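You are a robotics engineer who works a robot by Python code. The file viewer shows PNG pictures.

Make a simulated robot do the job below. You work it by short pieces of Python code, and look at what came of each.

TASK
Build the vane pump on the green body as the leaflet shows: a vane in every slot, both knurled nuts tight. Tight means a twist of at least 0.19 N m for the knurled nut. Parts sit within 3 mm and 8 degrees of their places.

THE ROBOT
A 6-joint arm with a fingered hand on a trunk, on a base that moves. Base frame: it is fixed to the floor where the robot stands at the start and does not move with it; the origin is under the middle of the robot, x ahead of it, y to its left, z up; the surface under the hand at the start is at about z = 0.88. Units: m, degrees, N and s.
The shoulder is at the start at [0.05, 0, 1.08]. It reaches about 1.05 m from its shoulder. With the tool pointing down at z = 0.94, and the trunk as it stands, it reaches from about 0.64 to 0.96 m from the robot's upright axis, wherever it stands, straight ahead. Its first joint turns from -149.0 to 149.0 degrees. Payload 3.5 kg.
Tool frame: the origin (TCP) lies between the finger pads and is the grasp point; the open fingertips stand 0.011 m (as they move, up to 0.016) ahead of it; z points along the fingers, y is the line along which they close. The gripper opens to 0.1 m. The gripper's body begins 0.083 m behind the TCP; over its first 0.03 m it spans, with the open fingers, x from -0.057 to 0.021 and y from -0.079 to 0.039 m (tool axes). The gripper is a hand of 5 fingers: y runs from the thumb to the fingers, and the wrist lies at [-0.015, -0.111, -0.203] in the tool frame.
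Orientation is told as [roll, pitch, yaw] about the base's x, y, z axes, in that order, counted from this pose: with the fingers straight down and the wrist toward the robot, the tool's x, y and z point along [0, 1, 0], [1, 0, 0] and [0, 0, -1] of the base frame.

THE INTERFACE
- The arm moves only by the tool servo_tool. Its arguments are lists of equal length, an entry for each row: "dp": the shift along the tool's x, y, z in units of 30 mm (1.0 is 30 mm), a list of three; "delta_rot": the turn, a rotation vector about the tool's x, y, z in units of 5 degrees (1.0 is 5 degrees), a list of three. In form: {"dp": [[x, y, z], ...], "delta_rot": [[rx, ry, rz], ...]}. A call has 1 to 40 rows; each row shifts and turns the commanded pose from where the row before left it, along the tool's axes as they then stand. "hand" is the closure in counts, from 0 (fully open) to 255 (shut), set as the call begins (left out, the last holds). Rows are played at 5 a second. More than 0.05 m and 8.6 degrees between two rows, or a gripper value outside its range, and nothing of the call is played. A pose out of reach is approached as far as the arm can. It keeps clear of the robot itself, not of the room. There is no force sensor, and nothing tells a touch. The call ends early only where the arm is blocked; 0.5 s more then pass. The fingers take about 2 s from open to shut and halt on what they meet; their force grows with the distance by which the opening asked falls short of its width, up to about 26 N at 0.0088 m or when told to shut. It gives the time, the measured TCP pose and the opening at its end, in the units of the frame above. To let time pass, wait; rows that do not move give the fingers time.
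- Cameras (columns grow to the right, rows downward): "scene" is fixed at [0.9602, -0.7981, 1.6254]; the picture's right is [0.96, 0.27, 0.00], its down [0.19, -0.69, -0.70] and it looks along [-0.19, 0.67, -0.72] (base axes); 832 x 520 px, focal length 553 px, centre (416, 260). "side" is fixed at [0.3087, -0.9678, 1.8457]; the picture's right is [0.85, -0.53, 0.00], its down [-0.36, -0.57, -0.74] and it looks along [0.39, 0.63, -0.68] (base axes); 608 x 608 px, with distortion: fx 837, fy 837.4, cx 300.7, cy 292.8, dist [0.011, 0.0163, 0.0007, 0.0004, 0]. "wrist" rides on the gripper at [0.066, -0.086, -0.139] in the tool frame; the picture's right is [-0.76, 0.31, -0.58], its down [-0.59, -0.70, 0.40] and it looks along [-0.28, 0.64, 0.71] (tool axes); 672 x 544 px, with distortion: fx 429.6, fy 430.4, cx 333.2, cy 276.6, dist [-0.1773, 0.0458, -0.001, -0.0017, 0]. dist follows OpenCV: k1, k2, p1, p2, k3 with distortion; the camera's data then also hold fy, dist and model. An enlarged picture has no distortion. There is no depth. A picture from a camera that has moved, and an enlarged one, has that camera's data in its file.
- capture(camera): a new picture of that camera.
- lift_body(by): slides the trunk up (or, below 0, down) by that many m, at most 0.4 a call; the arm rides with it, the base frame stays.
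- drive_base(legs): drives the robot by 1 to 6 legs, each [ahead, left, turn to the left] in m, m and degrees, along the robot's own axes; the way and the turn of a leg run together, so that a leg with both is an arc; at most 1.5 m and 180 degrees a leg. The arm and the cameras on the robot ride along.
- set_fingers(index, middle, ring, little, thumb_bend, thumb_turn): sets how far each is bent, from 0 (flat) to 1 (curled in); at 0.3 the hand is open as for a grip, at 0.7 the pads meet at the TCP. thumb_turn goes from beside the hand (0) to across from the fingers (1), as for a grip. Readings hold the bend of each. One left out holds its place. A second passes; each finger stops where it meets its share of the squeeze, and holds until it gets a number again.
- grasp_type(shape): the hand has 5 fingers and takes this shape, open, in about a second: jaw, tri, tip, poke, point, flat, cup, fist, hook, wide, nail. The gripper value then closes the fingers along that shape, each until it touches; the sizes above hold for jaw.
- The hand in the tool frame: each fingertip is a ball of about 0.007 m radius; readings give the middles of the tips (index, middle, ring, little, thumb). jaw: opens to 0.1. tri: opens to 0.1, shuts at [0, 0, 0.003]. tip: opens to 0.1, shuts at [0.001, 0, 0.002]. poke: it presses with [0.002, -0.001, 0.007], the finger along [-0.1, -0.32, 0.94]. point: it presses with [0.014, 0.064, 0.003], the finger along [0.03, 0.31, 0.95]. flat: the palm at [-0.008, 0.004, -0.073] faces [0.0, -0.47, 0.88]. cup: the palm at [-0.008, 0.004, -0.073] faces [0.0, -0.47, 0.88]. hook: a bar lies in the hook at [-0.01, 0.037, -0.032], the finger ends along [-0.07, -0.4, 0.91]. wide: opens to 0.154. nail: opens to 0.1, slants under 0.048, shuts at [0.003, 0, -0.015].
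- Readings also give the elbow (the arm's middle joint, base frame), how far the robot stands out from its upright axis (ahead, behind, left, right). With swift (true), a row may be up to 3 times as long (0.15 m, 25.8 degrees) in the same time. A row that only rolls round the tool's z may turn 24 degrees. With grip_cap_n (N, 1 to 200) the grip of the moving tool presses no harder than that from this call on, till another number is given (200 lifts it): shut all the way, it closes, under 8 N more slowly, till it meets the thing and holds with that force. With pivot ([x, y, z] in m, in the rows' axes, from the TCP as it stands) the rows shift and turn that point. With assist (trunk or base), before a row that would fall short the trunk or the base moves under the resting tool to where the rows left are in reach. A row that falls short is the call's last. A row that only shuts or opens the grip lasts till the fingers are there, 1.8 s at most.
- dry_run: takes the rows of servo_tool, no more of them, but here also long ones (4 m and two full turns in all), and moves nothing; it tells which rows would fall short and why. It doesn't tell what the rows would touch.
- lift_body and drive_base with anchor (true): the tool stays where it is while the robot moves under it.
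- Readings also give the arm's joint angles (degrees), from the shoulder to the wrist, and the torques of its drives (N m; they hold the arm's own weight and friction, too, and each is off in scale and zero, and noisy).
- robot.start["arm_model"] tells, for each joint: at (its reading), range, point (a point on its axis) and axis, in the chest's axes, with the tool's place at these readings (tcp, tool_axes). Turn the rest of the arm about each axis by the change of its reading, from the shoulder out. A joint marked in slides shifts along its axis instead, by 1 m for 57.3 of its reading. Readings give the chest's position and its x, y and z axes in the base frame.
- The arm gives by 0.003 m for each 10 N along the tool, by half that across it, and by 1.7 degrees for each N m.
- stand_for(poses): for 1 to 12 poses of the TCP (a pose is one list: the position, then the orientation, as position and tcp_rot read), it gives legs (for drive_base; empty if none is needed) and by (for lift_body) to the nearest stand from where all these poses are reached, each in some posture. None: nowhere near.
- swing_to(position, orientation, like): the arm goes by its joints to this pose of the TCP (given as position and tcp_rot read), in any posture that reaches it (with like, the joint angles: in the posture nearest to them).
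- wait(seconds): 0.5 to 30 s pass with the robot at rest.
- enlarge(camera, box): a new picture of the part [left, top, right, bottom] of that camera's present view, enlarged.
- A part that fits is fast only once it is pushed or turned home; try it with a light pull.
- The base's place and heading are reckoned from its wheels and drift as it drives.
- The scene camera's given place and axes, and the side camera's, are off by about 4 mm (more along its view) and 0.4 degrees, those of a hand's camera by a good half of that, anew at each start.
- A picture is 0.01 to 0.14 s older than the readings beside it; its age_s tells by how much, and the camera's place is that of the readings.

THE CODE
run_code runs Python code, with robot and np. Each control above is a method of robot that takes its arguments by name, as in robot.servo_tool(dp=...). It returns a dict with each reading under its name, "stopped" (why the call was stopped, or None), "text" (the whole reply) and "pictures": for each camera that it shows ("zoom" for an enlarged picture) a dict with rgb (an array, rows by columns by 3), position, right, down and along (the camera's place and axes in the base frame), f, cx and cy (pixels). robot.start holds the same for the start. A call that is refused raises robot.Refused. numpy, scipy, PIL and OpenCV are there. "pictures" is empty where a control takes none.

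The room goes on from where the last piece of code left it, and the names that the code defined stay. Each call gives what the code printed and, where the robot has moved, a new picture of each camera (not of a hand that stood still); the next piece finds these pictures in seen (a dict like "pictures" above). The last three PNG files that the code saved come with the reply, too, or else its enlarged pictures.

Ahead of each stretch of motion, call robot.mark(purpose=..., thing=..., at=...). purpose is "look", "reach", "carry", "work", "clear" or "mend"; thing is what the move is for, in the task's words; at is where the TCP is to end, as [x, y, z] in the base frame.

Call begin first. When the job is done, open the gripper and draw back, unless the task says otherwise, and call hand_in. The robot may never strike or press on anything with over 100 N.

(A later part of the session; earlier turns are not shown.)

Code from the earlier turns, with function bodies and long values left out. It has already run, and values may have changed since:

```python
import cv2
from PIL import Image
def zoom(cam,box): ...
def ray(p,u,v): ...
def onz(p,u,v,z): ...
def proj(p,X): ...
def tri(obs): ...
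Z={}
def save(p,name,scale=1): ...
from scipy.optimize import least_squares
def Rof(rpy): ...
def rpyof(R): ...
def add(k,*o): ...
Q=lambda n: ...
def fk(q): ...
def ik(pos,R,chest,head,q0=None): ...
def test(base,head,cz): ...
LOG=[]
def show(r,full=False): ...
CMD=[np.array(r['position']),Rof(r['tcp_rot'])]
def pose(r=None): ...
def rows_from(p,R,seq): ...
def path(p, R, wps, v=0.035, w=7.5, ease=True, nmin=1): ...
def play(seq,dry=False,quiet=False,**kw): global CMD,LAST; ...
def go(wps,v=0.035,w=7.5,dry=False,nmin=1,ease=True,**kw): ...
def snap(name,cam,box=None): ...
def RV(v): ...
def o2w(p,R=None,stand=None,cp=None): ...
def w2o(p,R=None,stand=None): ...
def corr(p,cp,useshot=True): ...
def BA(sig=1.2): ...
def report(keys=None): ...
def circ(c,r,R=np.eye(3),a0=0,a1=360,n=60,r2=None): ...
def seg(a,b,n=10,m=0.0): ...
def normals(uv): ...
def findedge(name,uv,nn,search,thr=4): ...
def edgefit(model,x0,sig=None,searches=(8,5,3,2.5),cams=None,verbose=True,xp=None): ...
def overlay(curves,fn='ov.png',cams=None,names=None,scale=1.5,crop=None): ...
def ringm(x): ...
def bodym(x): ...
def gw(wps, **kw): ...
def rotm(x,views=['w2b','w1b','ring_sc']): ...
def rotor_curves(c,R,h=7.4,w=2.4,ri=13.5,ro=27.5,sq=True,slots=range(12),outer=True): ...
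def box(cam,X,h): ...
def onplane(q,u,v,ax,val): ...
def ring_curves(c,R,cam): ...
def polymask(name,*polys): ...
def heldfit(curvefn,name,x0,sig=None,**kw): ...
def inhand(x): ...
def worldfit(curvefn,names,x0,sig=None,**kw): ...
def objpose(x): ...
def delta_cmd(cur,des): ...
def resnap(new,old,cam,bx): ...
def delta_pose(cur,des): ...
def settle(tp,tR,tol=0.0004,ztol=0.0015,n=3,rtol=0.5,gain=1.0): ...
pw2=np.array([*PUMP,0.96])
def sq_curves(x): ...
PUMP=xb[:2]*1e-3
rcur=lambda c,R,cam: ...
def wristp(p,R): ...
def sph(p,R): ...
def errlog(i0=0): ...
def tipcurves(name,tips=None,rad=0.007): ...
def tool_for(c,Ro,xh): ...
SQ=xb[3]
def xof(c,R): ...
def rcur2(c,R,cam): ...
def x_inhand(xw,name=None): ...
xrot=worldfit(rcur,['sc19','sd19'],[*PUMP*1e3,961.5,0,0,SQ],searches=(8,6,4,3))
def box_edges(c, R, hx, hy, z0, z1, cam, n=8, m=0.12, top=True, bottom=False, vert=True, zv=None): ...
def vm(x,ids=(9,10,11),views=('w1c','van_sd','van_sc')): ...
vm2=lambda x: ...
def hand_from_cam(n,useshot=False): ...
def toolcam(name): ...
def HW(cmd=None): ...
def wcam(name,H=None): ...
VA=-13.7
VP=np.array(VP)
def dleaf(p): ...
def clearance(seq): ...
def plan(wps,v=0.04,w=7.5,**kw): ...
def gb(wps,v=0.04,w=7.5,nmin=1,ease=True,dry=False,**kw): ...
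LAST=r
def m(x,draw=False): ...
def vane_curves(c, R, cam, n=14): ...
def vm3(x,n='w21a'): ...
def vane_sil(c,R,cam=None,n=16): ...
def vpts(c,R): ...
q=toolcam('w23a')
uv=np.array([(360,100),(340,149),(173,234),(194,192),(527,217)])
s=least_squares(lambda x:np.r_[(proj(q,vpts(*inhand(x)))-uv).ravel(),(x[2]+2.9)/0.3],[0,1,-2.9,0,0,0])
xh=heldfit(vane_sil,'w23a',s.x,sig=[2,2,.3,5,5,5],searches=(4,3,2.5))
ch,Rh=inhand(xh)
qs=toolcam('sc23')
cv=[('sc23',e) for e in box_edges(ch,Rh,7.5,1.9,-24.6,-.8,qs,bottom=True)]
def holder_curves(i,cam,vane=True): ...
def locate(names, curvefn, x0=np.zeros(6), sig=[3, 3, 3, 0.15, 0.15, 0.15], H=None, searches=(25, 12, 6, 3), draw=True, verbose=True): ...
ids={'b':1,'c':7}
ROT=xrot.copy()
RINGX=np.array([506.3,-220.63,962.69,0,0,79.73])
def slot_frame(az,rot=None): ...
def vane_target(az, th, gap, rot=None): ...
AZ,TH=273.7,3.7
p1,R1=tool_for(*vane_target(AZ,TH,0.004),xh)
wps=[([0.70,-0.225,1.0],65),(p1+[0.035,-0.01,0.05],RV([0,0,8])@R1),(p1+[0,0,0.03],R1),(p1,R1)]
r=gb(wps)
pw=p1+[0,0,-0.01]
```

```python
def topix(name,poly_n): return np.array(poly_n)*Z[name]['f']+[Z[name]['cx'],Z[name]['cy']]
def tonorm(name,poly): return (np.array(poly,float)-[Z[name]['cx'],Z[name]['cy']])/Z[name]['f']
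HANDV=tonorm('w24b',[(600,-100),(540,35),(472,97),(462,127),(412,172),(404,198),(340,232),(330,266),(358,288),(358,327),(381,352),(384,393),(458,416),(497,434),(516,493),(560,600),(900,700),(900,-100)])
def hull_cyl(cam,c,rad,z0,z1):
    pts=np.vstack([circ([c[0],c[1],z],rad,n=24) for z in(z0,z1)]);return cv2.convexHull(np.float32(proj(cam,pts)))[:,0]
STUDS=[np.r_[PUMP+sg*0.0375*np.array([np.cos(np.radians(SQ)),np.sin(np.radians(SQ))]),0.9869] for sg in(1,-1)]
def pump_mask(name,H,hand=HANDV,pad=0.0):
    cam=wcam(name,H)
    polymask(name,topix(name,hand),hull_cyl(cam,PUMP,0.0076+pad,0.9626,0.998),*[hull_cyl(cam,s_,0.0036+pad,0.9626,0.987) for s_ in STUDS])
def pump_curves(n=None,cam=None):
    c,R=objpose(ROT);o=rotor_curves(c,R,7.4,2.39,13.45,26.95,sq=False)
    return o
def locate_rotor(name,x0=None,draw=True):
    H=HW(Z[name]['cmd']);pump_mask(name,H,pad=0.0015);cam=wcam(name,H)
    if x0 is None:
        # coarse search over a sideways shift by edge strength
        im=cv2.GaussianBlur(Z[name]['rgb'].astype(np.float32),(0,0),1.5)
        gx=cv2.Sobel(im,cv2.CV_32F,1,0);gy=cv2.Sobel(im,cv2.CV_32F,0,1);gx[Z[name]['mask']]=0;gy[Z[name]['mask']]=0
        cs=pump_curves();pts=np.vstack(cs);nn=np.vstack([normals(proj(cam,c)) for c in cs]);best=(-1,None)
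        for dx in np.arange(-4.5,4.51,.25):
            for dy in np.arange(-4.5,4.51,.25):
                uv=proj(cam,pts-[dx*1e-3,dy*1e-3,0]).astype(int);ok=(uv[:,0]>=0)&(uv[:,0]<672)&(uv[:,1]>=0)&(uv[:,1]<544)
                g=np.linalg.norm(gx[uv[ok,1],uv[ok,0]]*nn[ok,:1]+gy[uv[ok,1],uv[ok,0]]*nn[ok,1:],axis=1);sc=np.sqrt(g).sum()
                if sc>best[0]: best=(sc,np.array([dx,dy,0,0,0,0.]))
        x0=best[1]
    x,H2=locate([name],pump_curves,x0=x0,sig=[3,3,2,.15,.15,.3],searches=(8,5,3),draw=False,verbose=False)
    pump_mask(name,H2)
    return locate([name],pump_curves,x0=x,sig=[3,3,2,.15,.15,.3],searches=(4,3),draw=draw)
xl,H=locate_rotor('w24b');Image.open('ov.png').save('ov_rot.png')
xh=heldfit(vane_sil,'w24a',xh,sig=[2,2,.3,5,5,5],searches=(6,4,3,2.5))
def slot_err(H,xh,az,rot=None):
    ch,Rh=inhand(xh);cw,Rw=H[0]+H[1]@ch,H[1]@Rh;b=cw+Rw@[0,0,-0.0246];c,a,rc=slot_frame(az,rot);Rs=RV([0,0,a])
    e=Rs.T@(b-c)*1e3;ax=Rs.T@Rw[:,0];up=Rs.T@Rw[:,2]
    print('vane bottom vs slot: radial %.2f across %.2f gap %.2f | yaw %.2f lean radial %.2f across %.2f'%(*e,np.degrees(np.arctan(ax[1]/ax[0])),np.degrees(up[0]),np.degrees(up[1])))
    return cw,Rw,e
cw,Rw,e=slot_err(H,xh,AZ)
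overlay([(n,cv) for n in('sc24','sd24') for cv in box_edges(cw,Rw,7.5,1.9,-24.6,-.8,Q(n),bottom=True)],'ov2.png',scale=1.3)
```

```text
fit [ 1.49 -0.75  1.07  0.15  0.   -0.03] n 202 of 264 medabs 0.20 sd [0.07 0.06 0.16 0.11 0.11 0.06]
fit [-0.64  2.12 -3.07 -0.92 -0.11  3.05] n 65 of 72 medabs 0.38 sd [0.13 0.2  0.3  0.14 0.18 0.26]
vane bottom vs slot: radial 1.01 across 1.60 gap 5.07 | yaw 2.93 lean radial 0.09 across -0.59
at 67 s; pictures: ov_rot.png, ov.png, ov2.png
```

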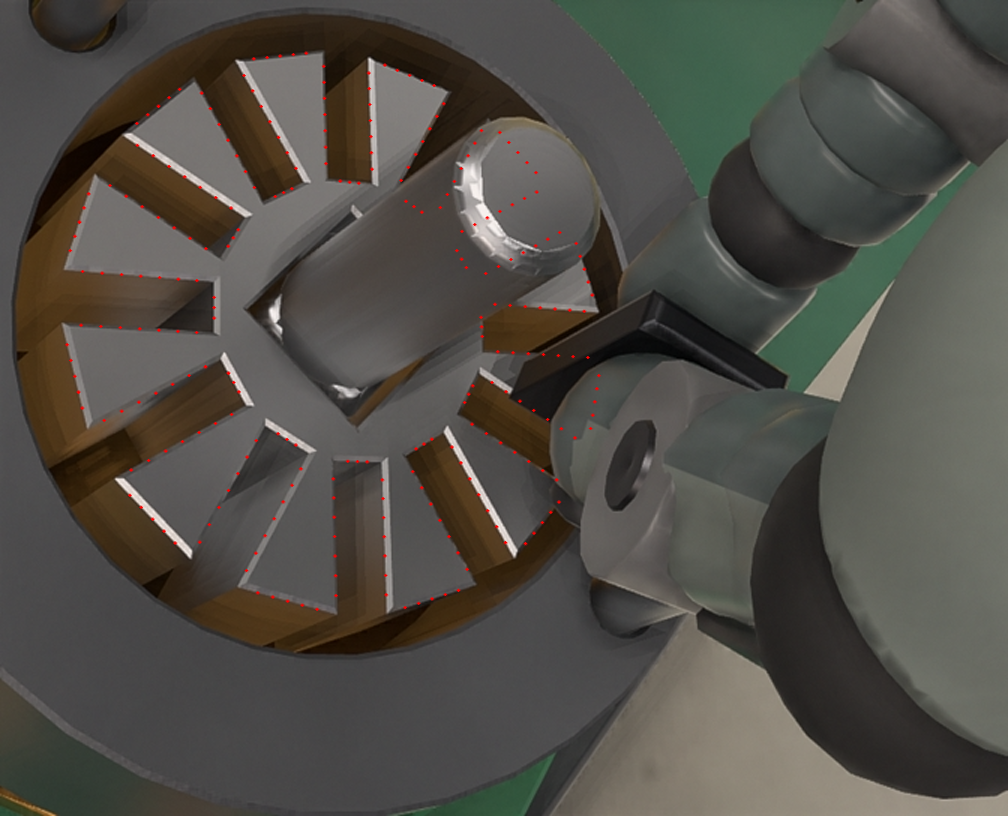

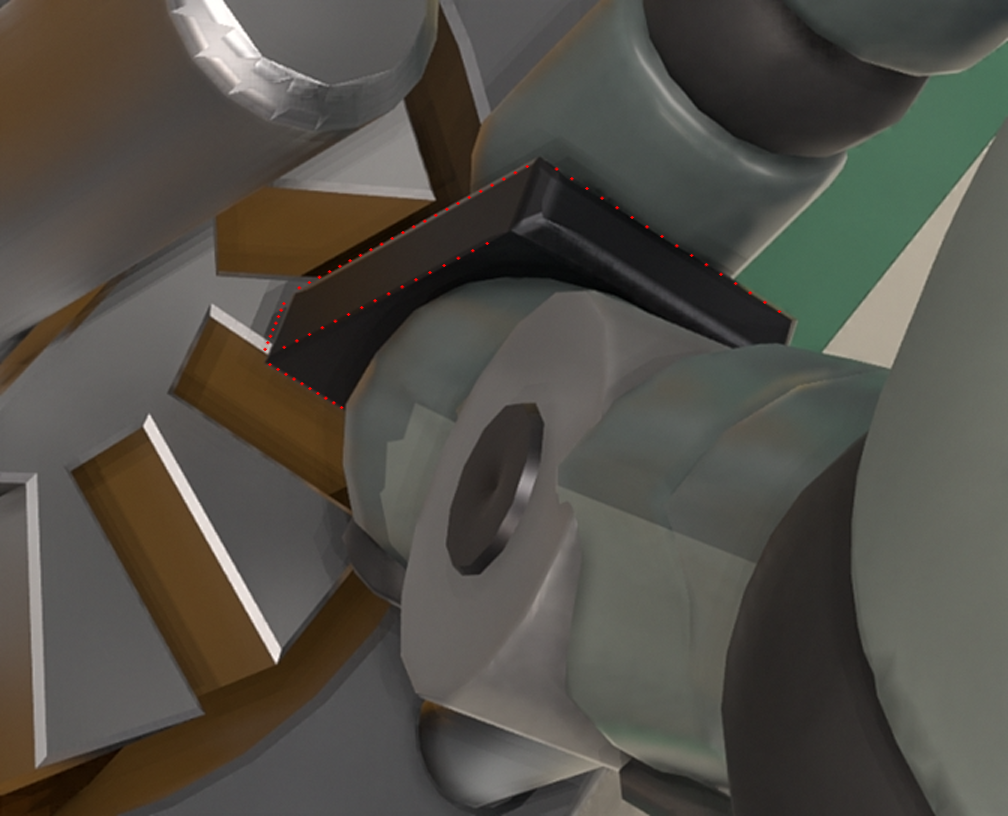

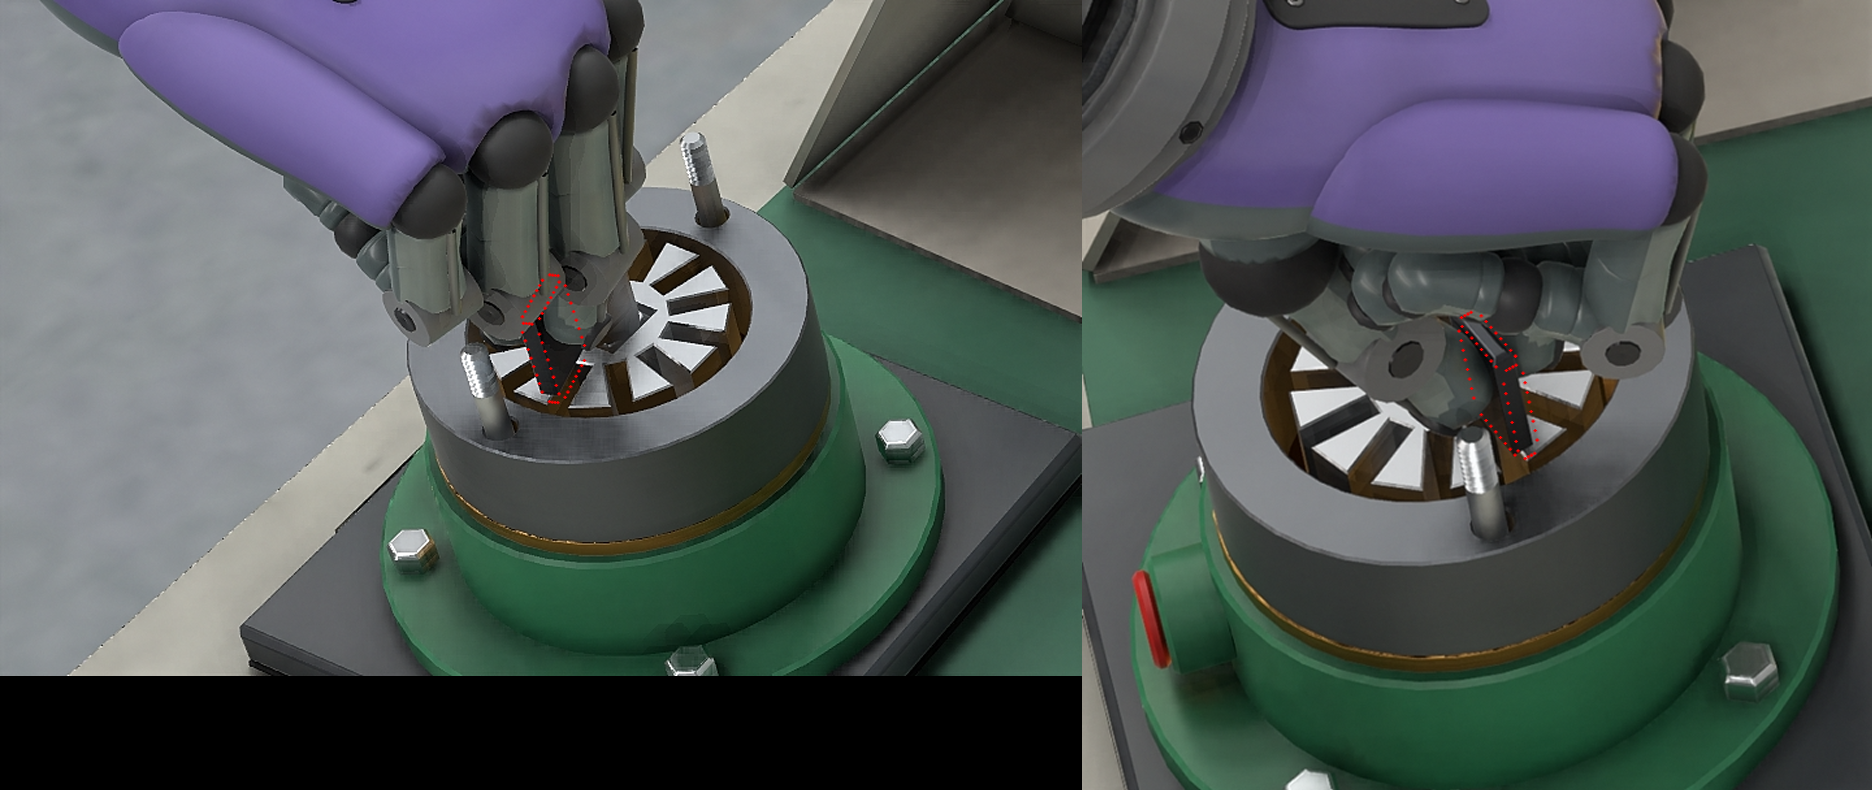

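```python
def crop(name,X,h=60,scale=6,curves=None,cam=None,gamma=0.6):
    cam=cam or Q(name);u,v=np.round(proj(cam,X)[0]).astype(int)
    im=np.pad(Z[name]['rgb'],((200,200),(200,200),(0,0)))[v+200-h:v+200+h,u+200-h:u+200+h]
    im=(255*(im/255.)**gamma).astype(np.uint8);im=cv2.resize(im,None,fx=scale,fy=scale,interpolation=cv2.INTER_CUBIC)
    for cv in curves or []:
        for p_ in (proj(cam,cv)-[u-h,v-h])*scale-0.5: cv2.circle(im,(int(p_[0]*8),int(p_[1]*8)),10,(255,0,0),-1,cv2.LINE_AA,3)
    print(name,'crop origin',u-h,v-h,'scale',scale);return im
mid=cw+[0,0,-0.014]
Image.fromarray(np.hstack([crop(n,mid,65,7,box_edges(cw,Rw,7.5,1.9,-24.6,-.8,Q(n),bottom=True,n=5)) for n in('sc24','sd24')])).save('c.png')
```

```text
sc24 crop origin 362 199 scale 7
sd24 crop origin 255 236 scale 7
at 67 s; pictures: c.png
```

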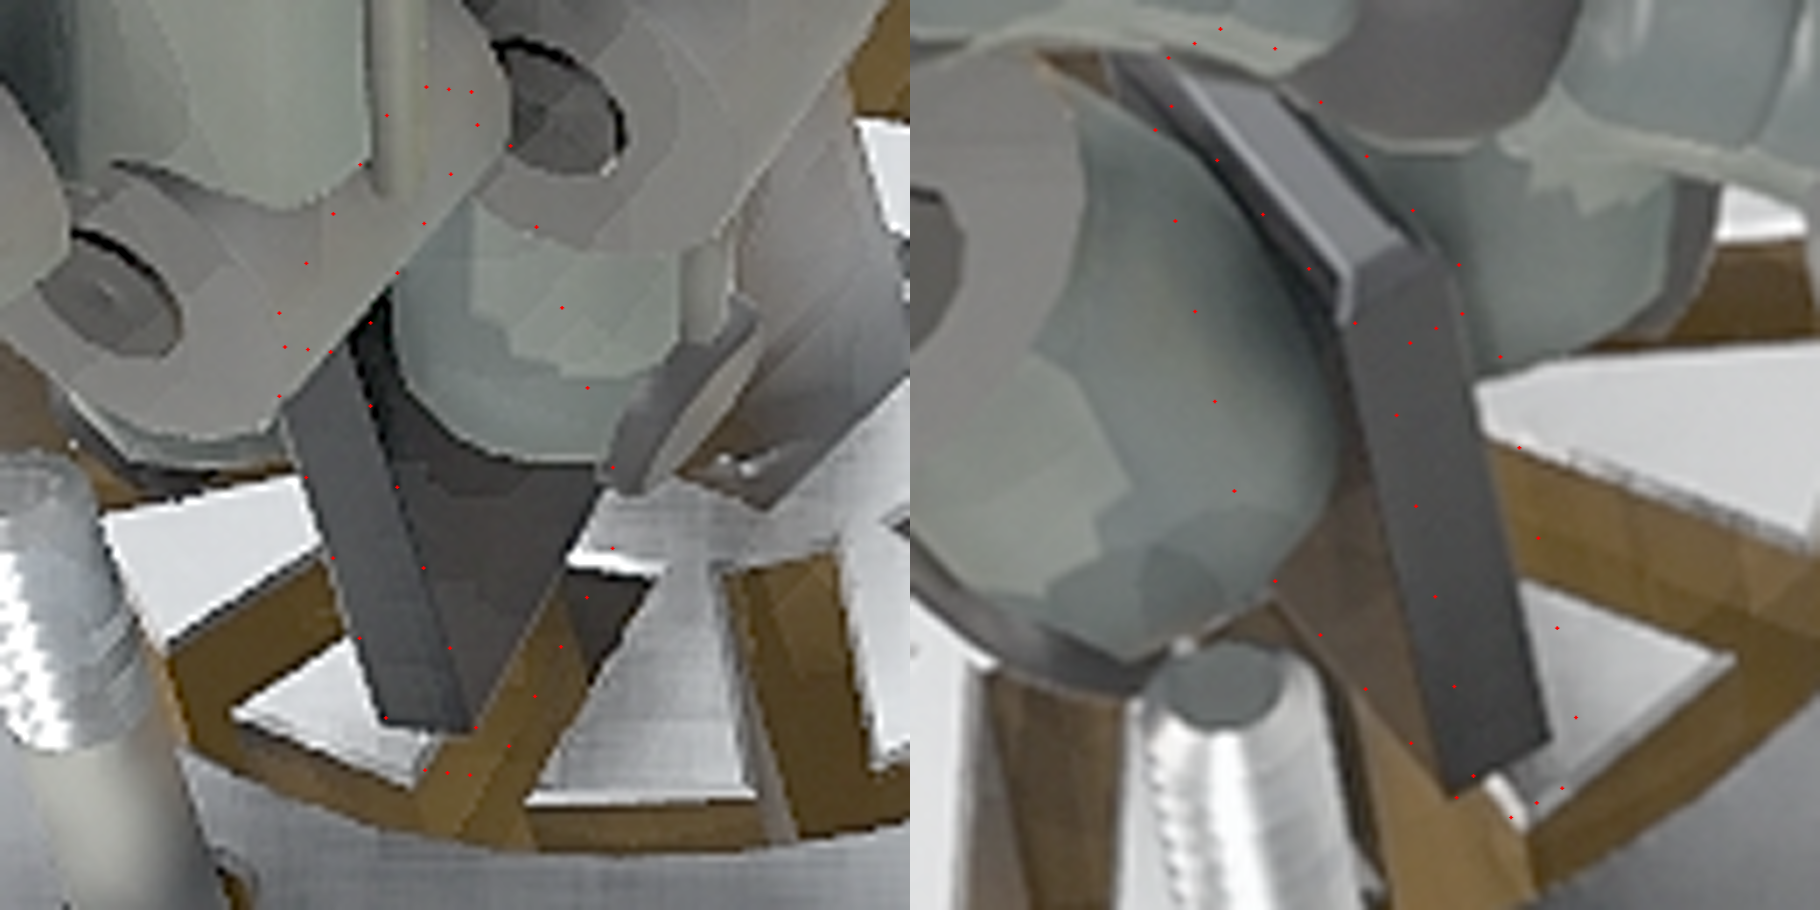

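```python
cw24=wcam('w24a',H)
ob=[(Q('sc24'),(362+380/7,199+724/7),(-1,1,1)),(Q('sc24'),(362+471/7,199+734/7),(-1,-1,1)),
    (Q('sd24'),(255+542/7,236+798/7),(-1,1,1)),(Q('sd24'),(255+642/7,236+740/7),(-1,-1,1)),(Q('sd24'),(255+428/7,236+322/7),(-1,1,0)),(Q('sd24'),(255+537/7,236+265/7),(-1,-1,0)),
    (cw24,(539/1.5,158/1.5),(1,-1,0)),(cw24,(512/1.5,233/1.5),(1,1,0)),(cw24,(267/1.5,360/1.5),(1,1,1)),(cw24,(293/1.5,291/1.5),(1,-1,1)),(cw24,(795/1.5,322/1.5),(-1,-1,0))]
def f(x):
    ch,Rh=inhand(x[:6]);c,R=H[0]+H[1]@ch,H[1]@Rh
    return np.concatenate([(proj(cam,c+R@np.array([k[0]*x[6],k[1]*x[7],-0.8-k[2]*x[8]])*1e-3)[0]-uv)/(2 if cam is cw24 else .8) for cam,uv,k in ob])
s=least_squares(f,np.r_[xh,7.5,1.9,23.3]);print(np.round(s.x,2),np.round(s.fun,1))
slot_err(H,s.x[:6],AZ);
```

```text
[ 0.07  1.12 -4.51 -1.56 -0.84  3.01  7.44  1.93 23.5 ] [-0.1  0.2 -0.   0.1 -0.3 -0.1  0.5 -0.5  0.   0.7 -0.6  0.1  0.1  0.3 -0.  -0.6 -0.4 -0.1  0.2  0.5  0.2 -0.5]
vane bottom vs slot: radial 0.62 across 0.89 gap 6.53 | yaw 2.88 lean radial -0.64 across -1.23
at 67 s; pictures: none, as the robot has not moved
```

```python
VH=25.1
def vane_sil(c,R,cam=None,n=16):
    T=lambda a,b,n,m=0.08:c+seg(a,b,n,m)*1e-3@R.T
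    X,Y,S,B=7.45,-1.92,-0.8,-24.3
    return [T([X,Y,S],[X,Y,B],22,.05),T([X,Y,B],[X,-Y,B],8,.15),T([X,-Y,B],[2.5,-Y,B],10,.1),T([X,Y,S],[-X,Y,S],16,.06),T([X,-Y,S],[X,-Y,B],16,.1),T([-X,Y,S],[-X,Y+1.3,S],3,.25)]
def slot_err(H,xh,az,rot=None):
    ch,Rh=inhand(xh);cw,Rw=H[0]+H[1]@ch,H[1]@Rh;b=cw+Rw@[0,0,-VH*1e-3];c,a,rc=slot_frame(az,rot);Rs=RV([0,0,a])
    e=Rs.T@(b-c)*1e3;ax=Rs.T@Rw[:,0];up=Rs.T@Rw[:,2]
    print('vane bottom vs slot: radial %.2f across %.2f gap %.2f | yaw %.2f lean radial %.2f across %.2f'%(*e,np.degrees(np.arctan(ax[1]/ax[0])),np.degrees(up[0]),np.degrees(up[1])))
    return cw,Rw,e
def vane_target(az,th,gap,rot=None):
    c,a,rc=slot_frame(az,rot);ax=a if np.cos(np.radians(a-(th+90)))>0 else a+180
    return c+[0,0,gap+VH*1e-3],RV([0,0,ax])
def cmd_for(H,Hd):
    # command that moves the hand from its located pose H to Hd
    (p1,R1),(p2,R2)=w2o(*H),w2o(*Hd);return CMD[0]+p2-p1,R2@R1.T@CMD[1]
xh=s.x[:6].copy()
Hd=tool_for(*vane_target(AZ,TH,0.0018),xh)
r=go([cmd_for(H,Hd)],v=0.002,nmin=2)
snap('w25a','wrist',[250,320,363,411]);snap('w25b','wrist',[195,275,365,445]);snap('sc25','scene',box('scene',pw,70));snap('sd25','side',box('side',pw,51))
xl,H=locate_rotor('w25b',draw=False);print('hand vs wanted',np.round((H[0]-Hd[0])*1e3,2))
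xh2=heldfit(vane_sil,'w25a',xh,sig=[2,2,.1,5,5,5],searches=(6,4,3,2.5))
cw,Rw,e=slot_err(H,xh2,AZ)
vb=lambda n:box_edges(cw,Rw,7.45,1.92,-24.3,-.8,Q(n),bottom=True,n=5)
Image.fromarray(np.hstack([crop(n,cw+[0,0,-0.014],65,7,vb(n)) for n in('sc25','sd25')])).save('c.png')
```

```text
t 68.4 pos [ 0.5067 -0.231   0.983 ] rot [1.0, 1.5, 0.6] err mm [-0.8 -1.5 -0.2] deg [ 0.16 -0.17  0.18] w 0.0015 stop None
fit [ 0.6  -0.42 -0.3   0.12 -0.11 -0.01] n 183 of 264 medabs 0.19 sd [0.07 0.05 0.16 0.12 0.11 0.06]
hand vs wanted [-0.89  0.33 -1.37]
fit [-0.79  1.37 -4.51 -1.29  2.37  5.08] n 51 of 75 medabs 0.33 sd [0.08 0.09 0.1  0.16 0.21 0.42]
vane bottom vs slot: radial -0.91 across -0.67 gap 0.45 | yaw 2.06 lean radial 3.19 across -0.00
sc25 crop origin 359 207 scale 7
sd25 crop origin 249 250 scale 7
at 68 s; pictures: scene, wrist, side, ov.png, c.png
```

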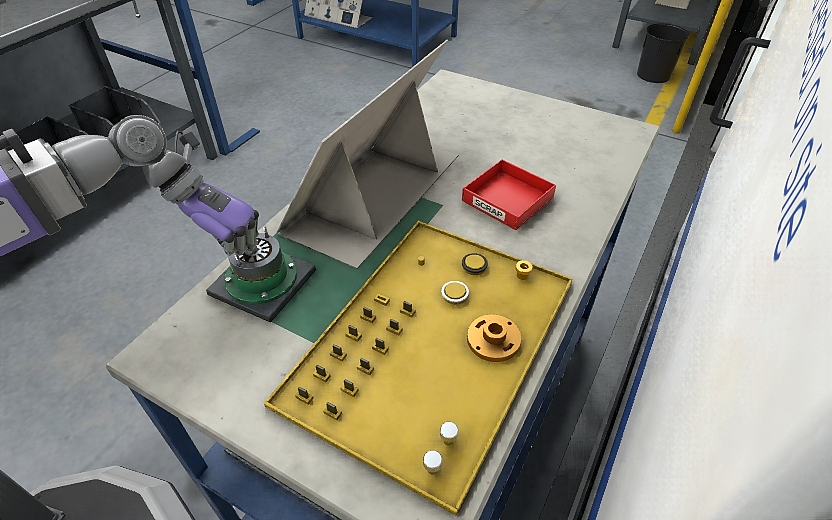

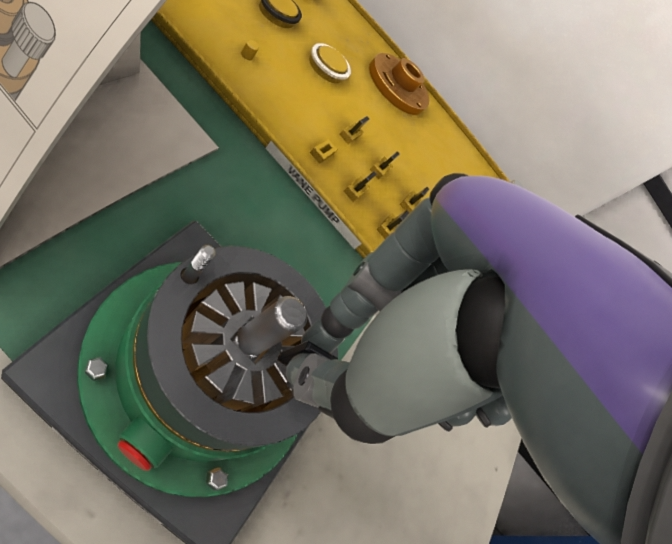

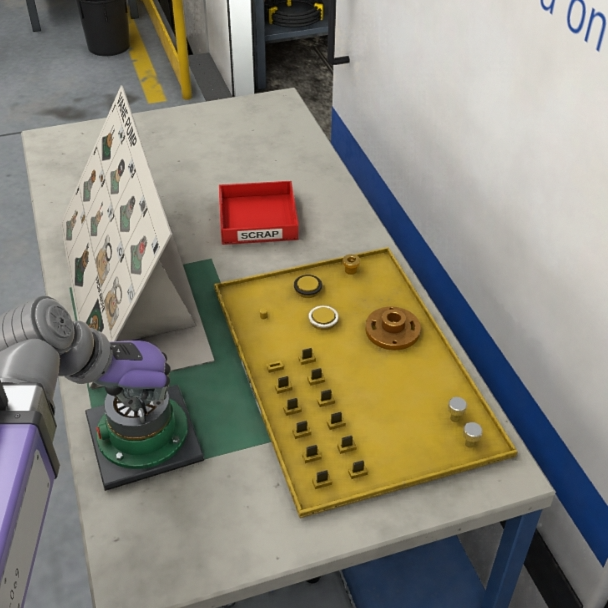

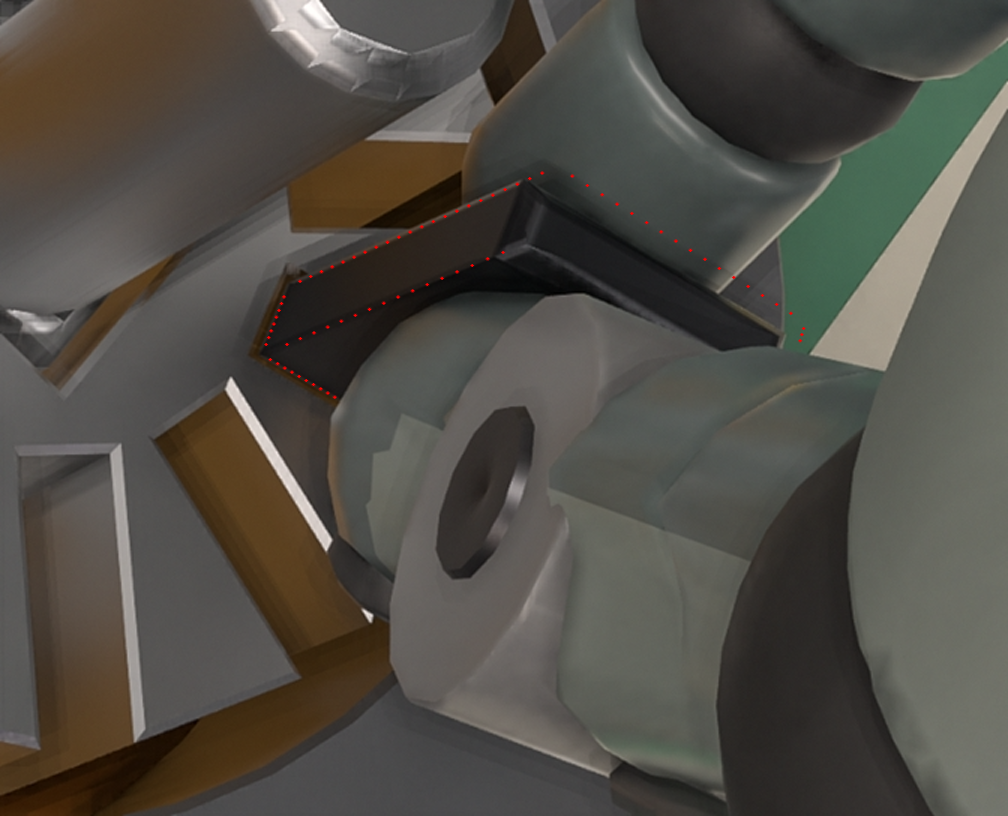

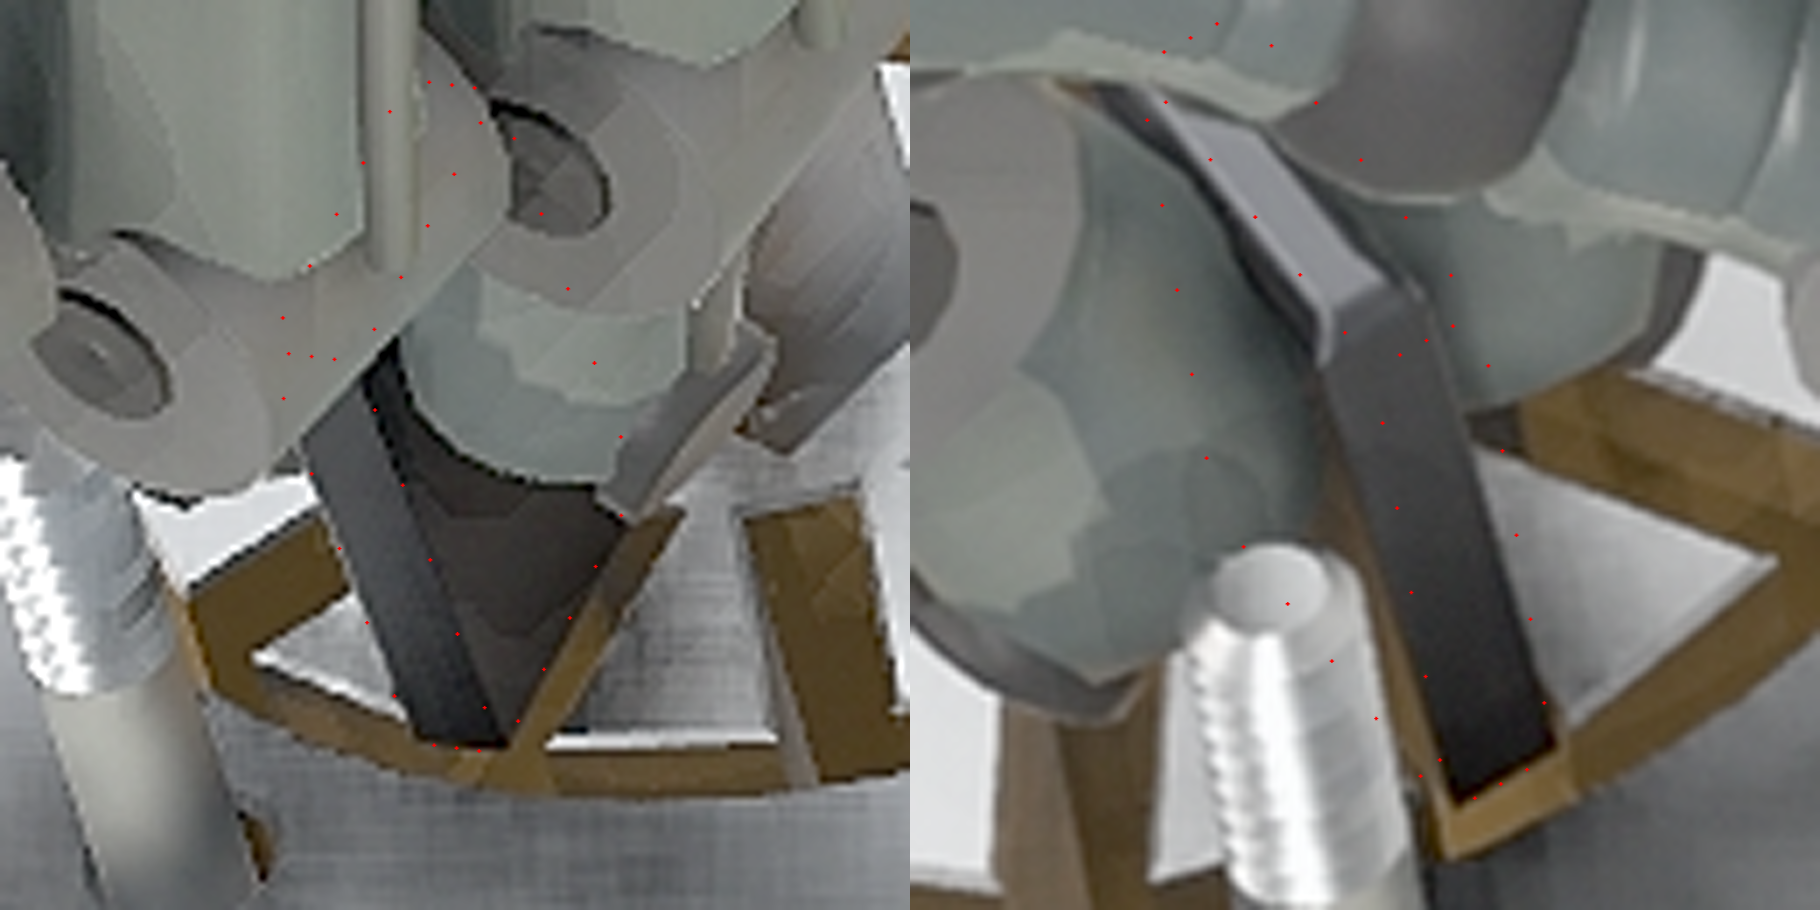

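```python
cw25=wcam('w25a',H)
ob=[(Q('sc25'),(359+416/7,207+738/7),(-1,1,1)),(Q('sc25'),(359+510/7,207+747/7),(-1,-1,1)),
    (Q('sd25'),(249+547/7,250+805/7),(-1,1,1)),(Q('sd25'),(249+647/7,250+748/7),(-1,-1,1)),(Q('sd25'),(249+410/7,250+362/7),(-1,1,0)),(Q('sd25'),(249+512/7,250+303/7),(-1,-1,0)),
    (cw25,(527/1.5,181/1.5),(1,-1,0)),(cw25,(501/1.5,252/1.5),(1,1,0)),(cw25,(260/1.5,353/1.5),(1,1,1)),(cw25,(287/1.5,283/1.5),(1,-1,1)),(cw25,(783/1.5,333/1.5),(-1,-1,0))]
def f(x):
    ch,Rh=inhand(x[:6]);c,R=H[0]+H[1]@ch,H[1]@Rh
    return np.concatenate([(proj(cam,c+R@np.array([k[0]*x[6],k[1]*x[7],-0.8-k[2]*x[8]])*1e-3)[0]-uv)/(2 if cam is cw25 else .8) for cam,uv,k in ob])
s=least_squares(f,np.r_[xh,7.5,1.9,23.3]);print(np.round(s.x,2),np.round(s.fun,1))
slot_err(H,s.x[:6],AZ);print(LAST['fingertips'],LAST['bend'],LAST['joint torques'])
snap('w25c','wrist',[250,320,363,411])
print(np.abs(cv2.GaussianBlur(Z['w25c']['rgb'].astype(float)-Z['w25a']['rgb'],(0,0),2)).max())
Image.fromarray(np.vstack([np.hstack([Z[n]['rgb'] for n in('w22a','w23a')]),np.hstack([Z[n]['rgb'] for n in('w24a','w25c')])])).save('c.png')
```

```text
[ 0.24  0.04 -4.36 -5.16  0.04  4.6   7.35  1.88 23.6 ] [ 0.6  0.5 -0.8  0.2 -0.4  0.1 -0.1 -0.4  0.1 -0.1  0.3 -0.3  0.2 -0.3 -0.4  0.5 -0.1 -0.5  0.2  0.4  0.   0.1]
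vane bottom vs slot: radial -0.90 across -0.32 gap 0.36 | yaw 1.59 lean radial 0.65 across -3.74
[[0.0021, 0.0081, 0.0017], [-0.0083, -0.0151, -0.0483], [-0.0226, -0.0204, -0.0549], [-0.032, -0.0168, -0.0631], [0.001, -0.0052, 0.0036]] [0.7, 1.0, 1.0, 1.0, 0.7, 1.0] [-0.63, 13.54, -1.45, 0.93, -0.47, 0.48, 0.03]
8.214233145153765
at 68 s; pictures: c.png
```

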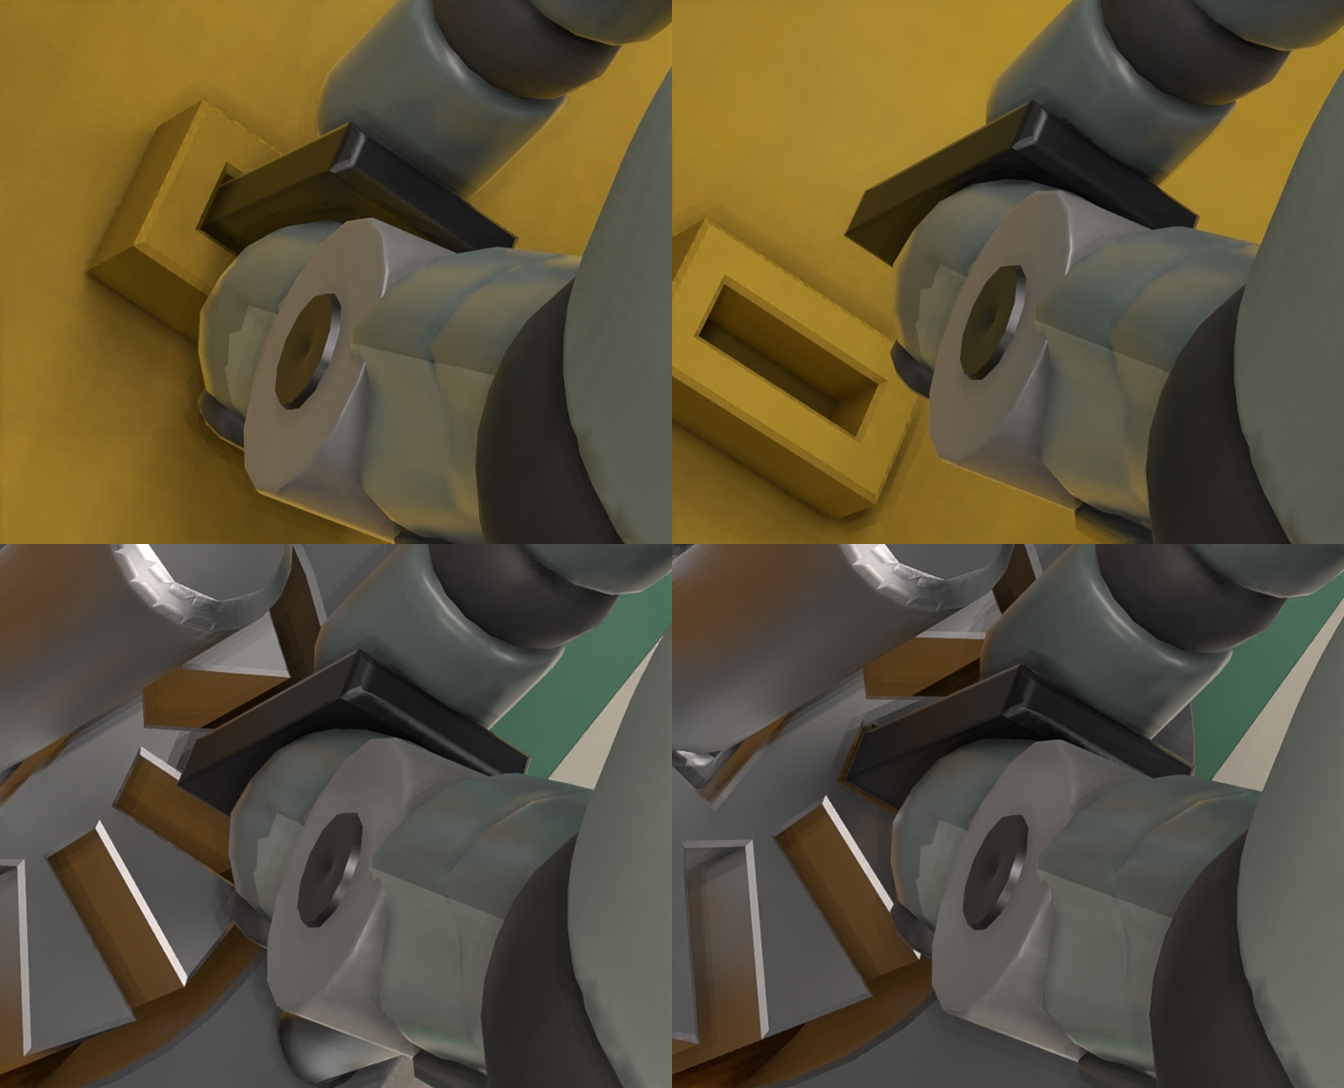

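```python
print([l[2]['joint torques'] for l in LOG[-3:]])
xh=s.x[:6].copy()
Hd=tool_for(*vane_target(AZ,TH,0.0008),xh);c1=cmd_for(H,Hd)
seq=path(CMD[0],CMD[1],[c1],0.002,2,ease=False,nmin=2)+[c1]+[(c1[0]-[0,0,0.0012*k],c1[1]) for k in range(1,6)]
r=play(seq);print(r['joint torques'],r['fingertips'])
snap('w26a','wrist',[250,320,363,411]);snap('w26b','wrist',[195,275,365,445]);snap('sc26','scene',box('scene',pw,70));snap('sd26','side',box('side',pw,51))
xl,H=locate_rotor('w26b',draw=False);print('hand vs wanted',np.round((H[0]-Hd[0])*1e3,2))
cw,Rw,e=slot_err(H,xh,AZ)
Image.fromarray(np.hstack([crop(n,cw+[0,0,-0.014],65,5,vb(n)) for n in('sc26','sd26')]+[np.pad(Z['w26a']['rgb'][:,50:600],((0,106),(0,0),(0,0)))])).save('c.png')
```

```text
[[-0.68, 19.3, -1.09, -1.95, 0.81, 0.45, -0.01], [-0.28, 14.11, -1.38, 1.16, -0.56, 0.51, -0.06], [-0.63, 13.54, -1.45, 0.93, -0.47, 0.48, 0.03]]
t 70.5 pos [ 0.5089 -0.2312  0.9781] rot [-0.2, 5.2, -1.2] err mm [-0.3 -1.2  0.4] deg [-0.19 -0.17  0.03] w 0.0015 stop None
[-0.11, 14.36, -1.3, 0.66, -0.5, 0.49, -0.07] [[0.0021, 0.0081, 0.0017], [-0.0089, -0.015, -0.0495], [-0.0226, -0.0204, -0.0549], [-0.032, -0.0168, -0.0631], [0.001, -0.0052, 0.0036]]
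fit [ 0.6  -0.67  0.91  0.02 -0.09 -0.1 ] n 185 of 264 medabs 0.19 sd [0.06 0.05 0.15 0.12 0.12 0.06]
hand vs wanted [-0.   -0.25 -4.8 ]
vane bottom vs slot: radial 0.29 across -0.02 gap -4.00 | yaw -0.10 lean radial -0.10 across 0.02
sc26 crop origin 365 218 scale 5
sd26 crop origin 253 261 scale 5
at 71 s; pictures: scene, wrist, side, c.png
```

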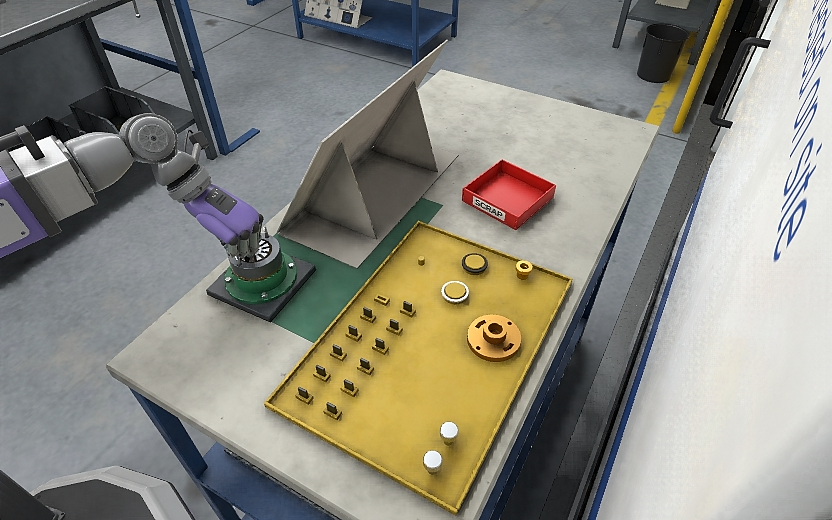

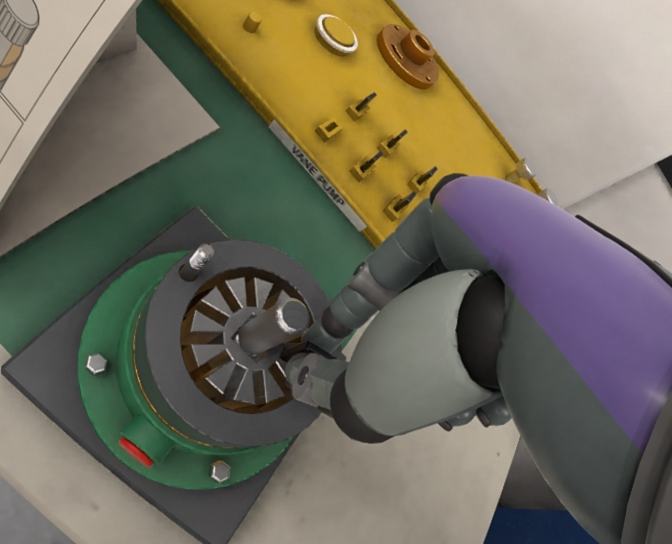

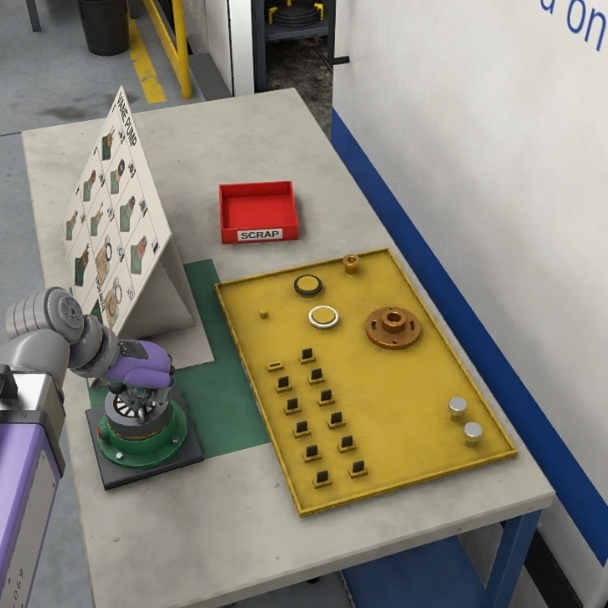

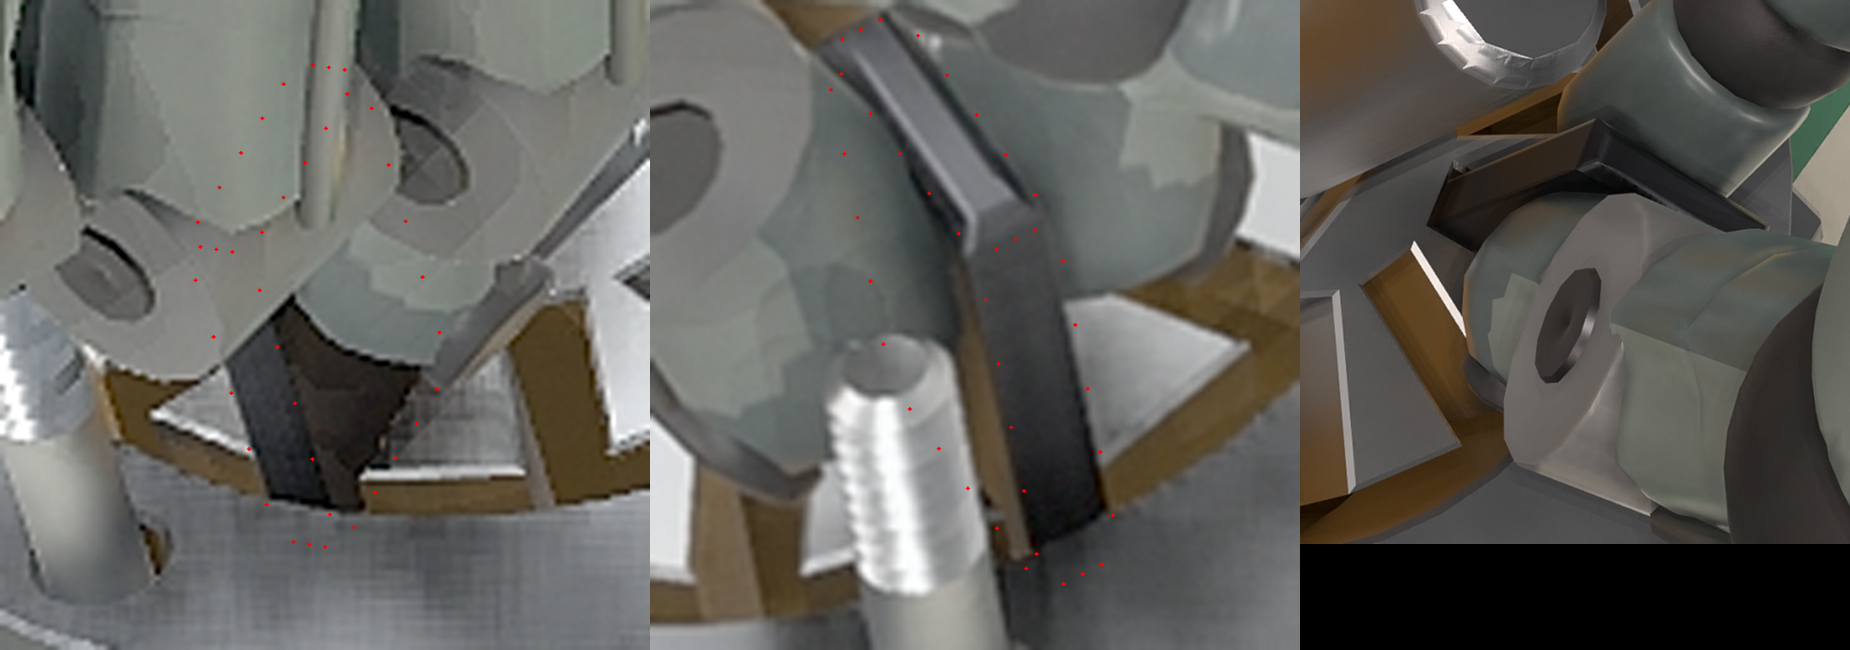

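```python
r=go([(CMD[0]-[0,0,0.0045],CMD[1])],v=0.002)
robot.mark(purpose='clear',thing='vane 1',at=(pose()[0]+[0,0,0.045]).tolist())
r=go([tuple(CMD)],hand=214);print(r['fingertips'])
snap('w27a','wrist',[250,320,363,411])
r=go([(CMD[0]+[0,0,0.048],CMD[1])],v=0.02)
snap('w28b','wrist',[150,300,320,470]);snap('sc28','scene',box('scene',pw2,70))
```

```text
t 71.5 pos [ 0.5075 -0.2318  0.9741] rot [-0.2, 5.2, -1.2] err mm [-1.7 -1.8  0.9] deg [-0.19 -0.17  0.03] w 0.0015 stop None
t 72.6 pos [ 0.5074 -0.2319  0.9744] rot [-0.2, 5.1, -1.2] err mm [-1.8 -1.9  1.2] deg [-0.2  -0.27  0.03] w 0.0218 stop None
[[0.0008, 0.0162, 0.0029], [-0.0073, -0.0138, -0.0433], [-0.0229, -0.0188, -0.0505], [-0.0327, -0.0169, -0.0576], [0.0009, -0.0147, 0.0029]]
t 73.8 pos [ 0.5081 -0.2314  1.0222] rot [-0.2, 5.1, -1.2] err mm [-1.1 -1.4  1. ] deg [-0.2  -0.27  0.03] w 0.0169 stop None
at 74 s; pictures: scene, wrist, side, 180_zoom.png, 182_zoom.png, 183_zoom.png
```

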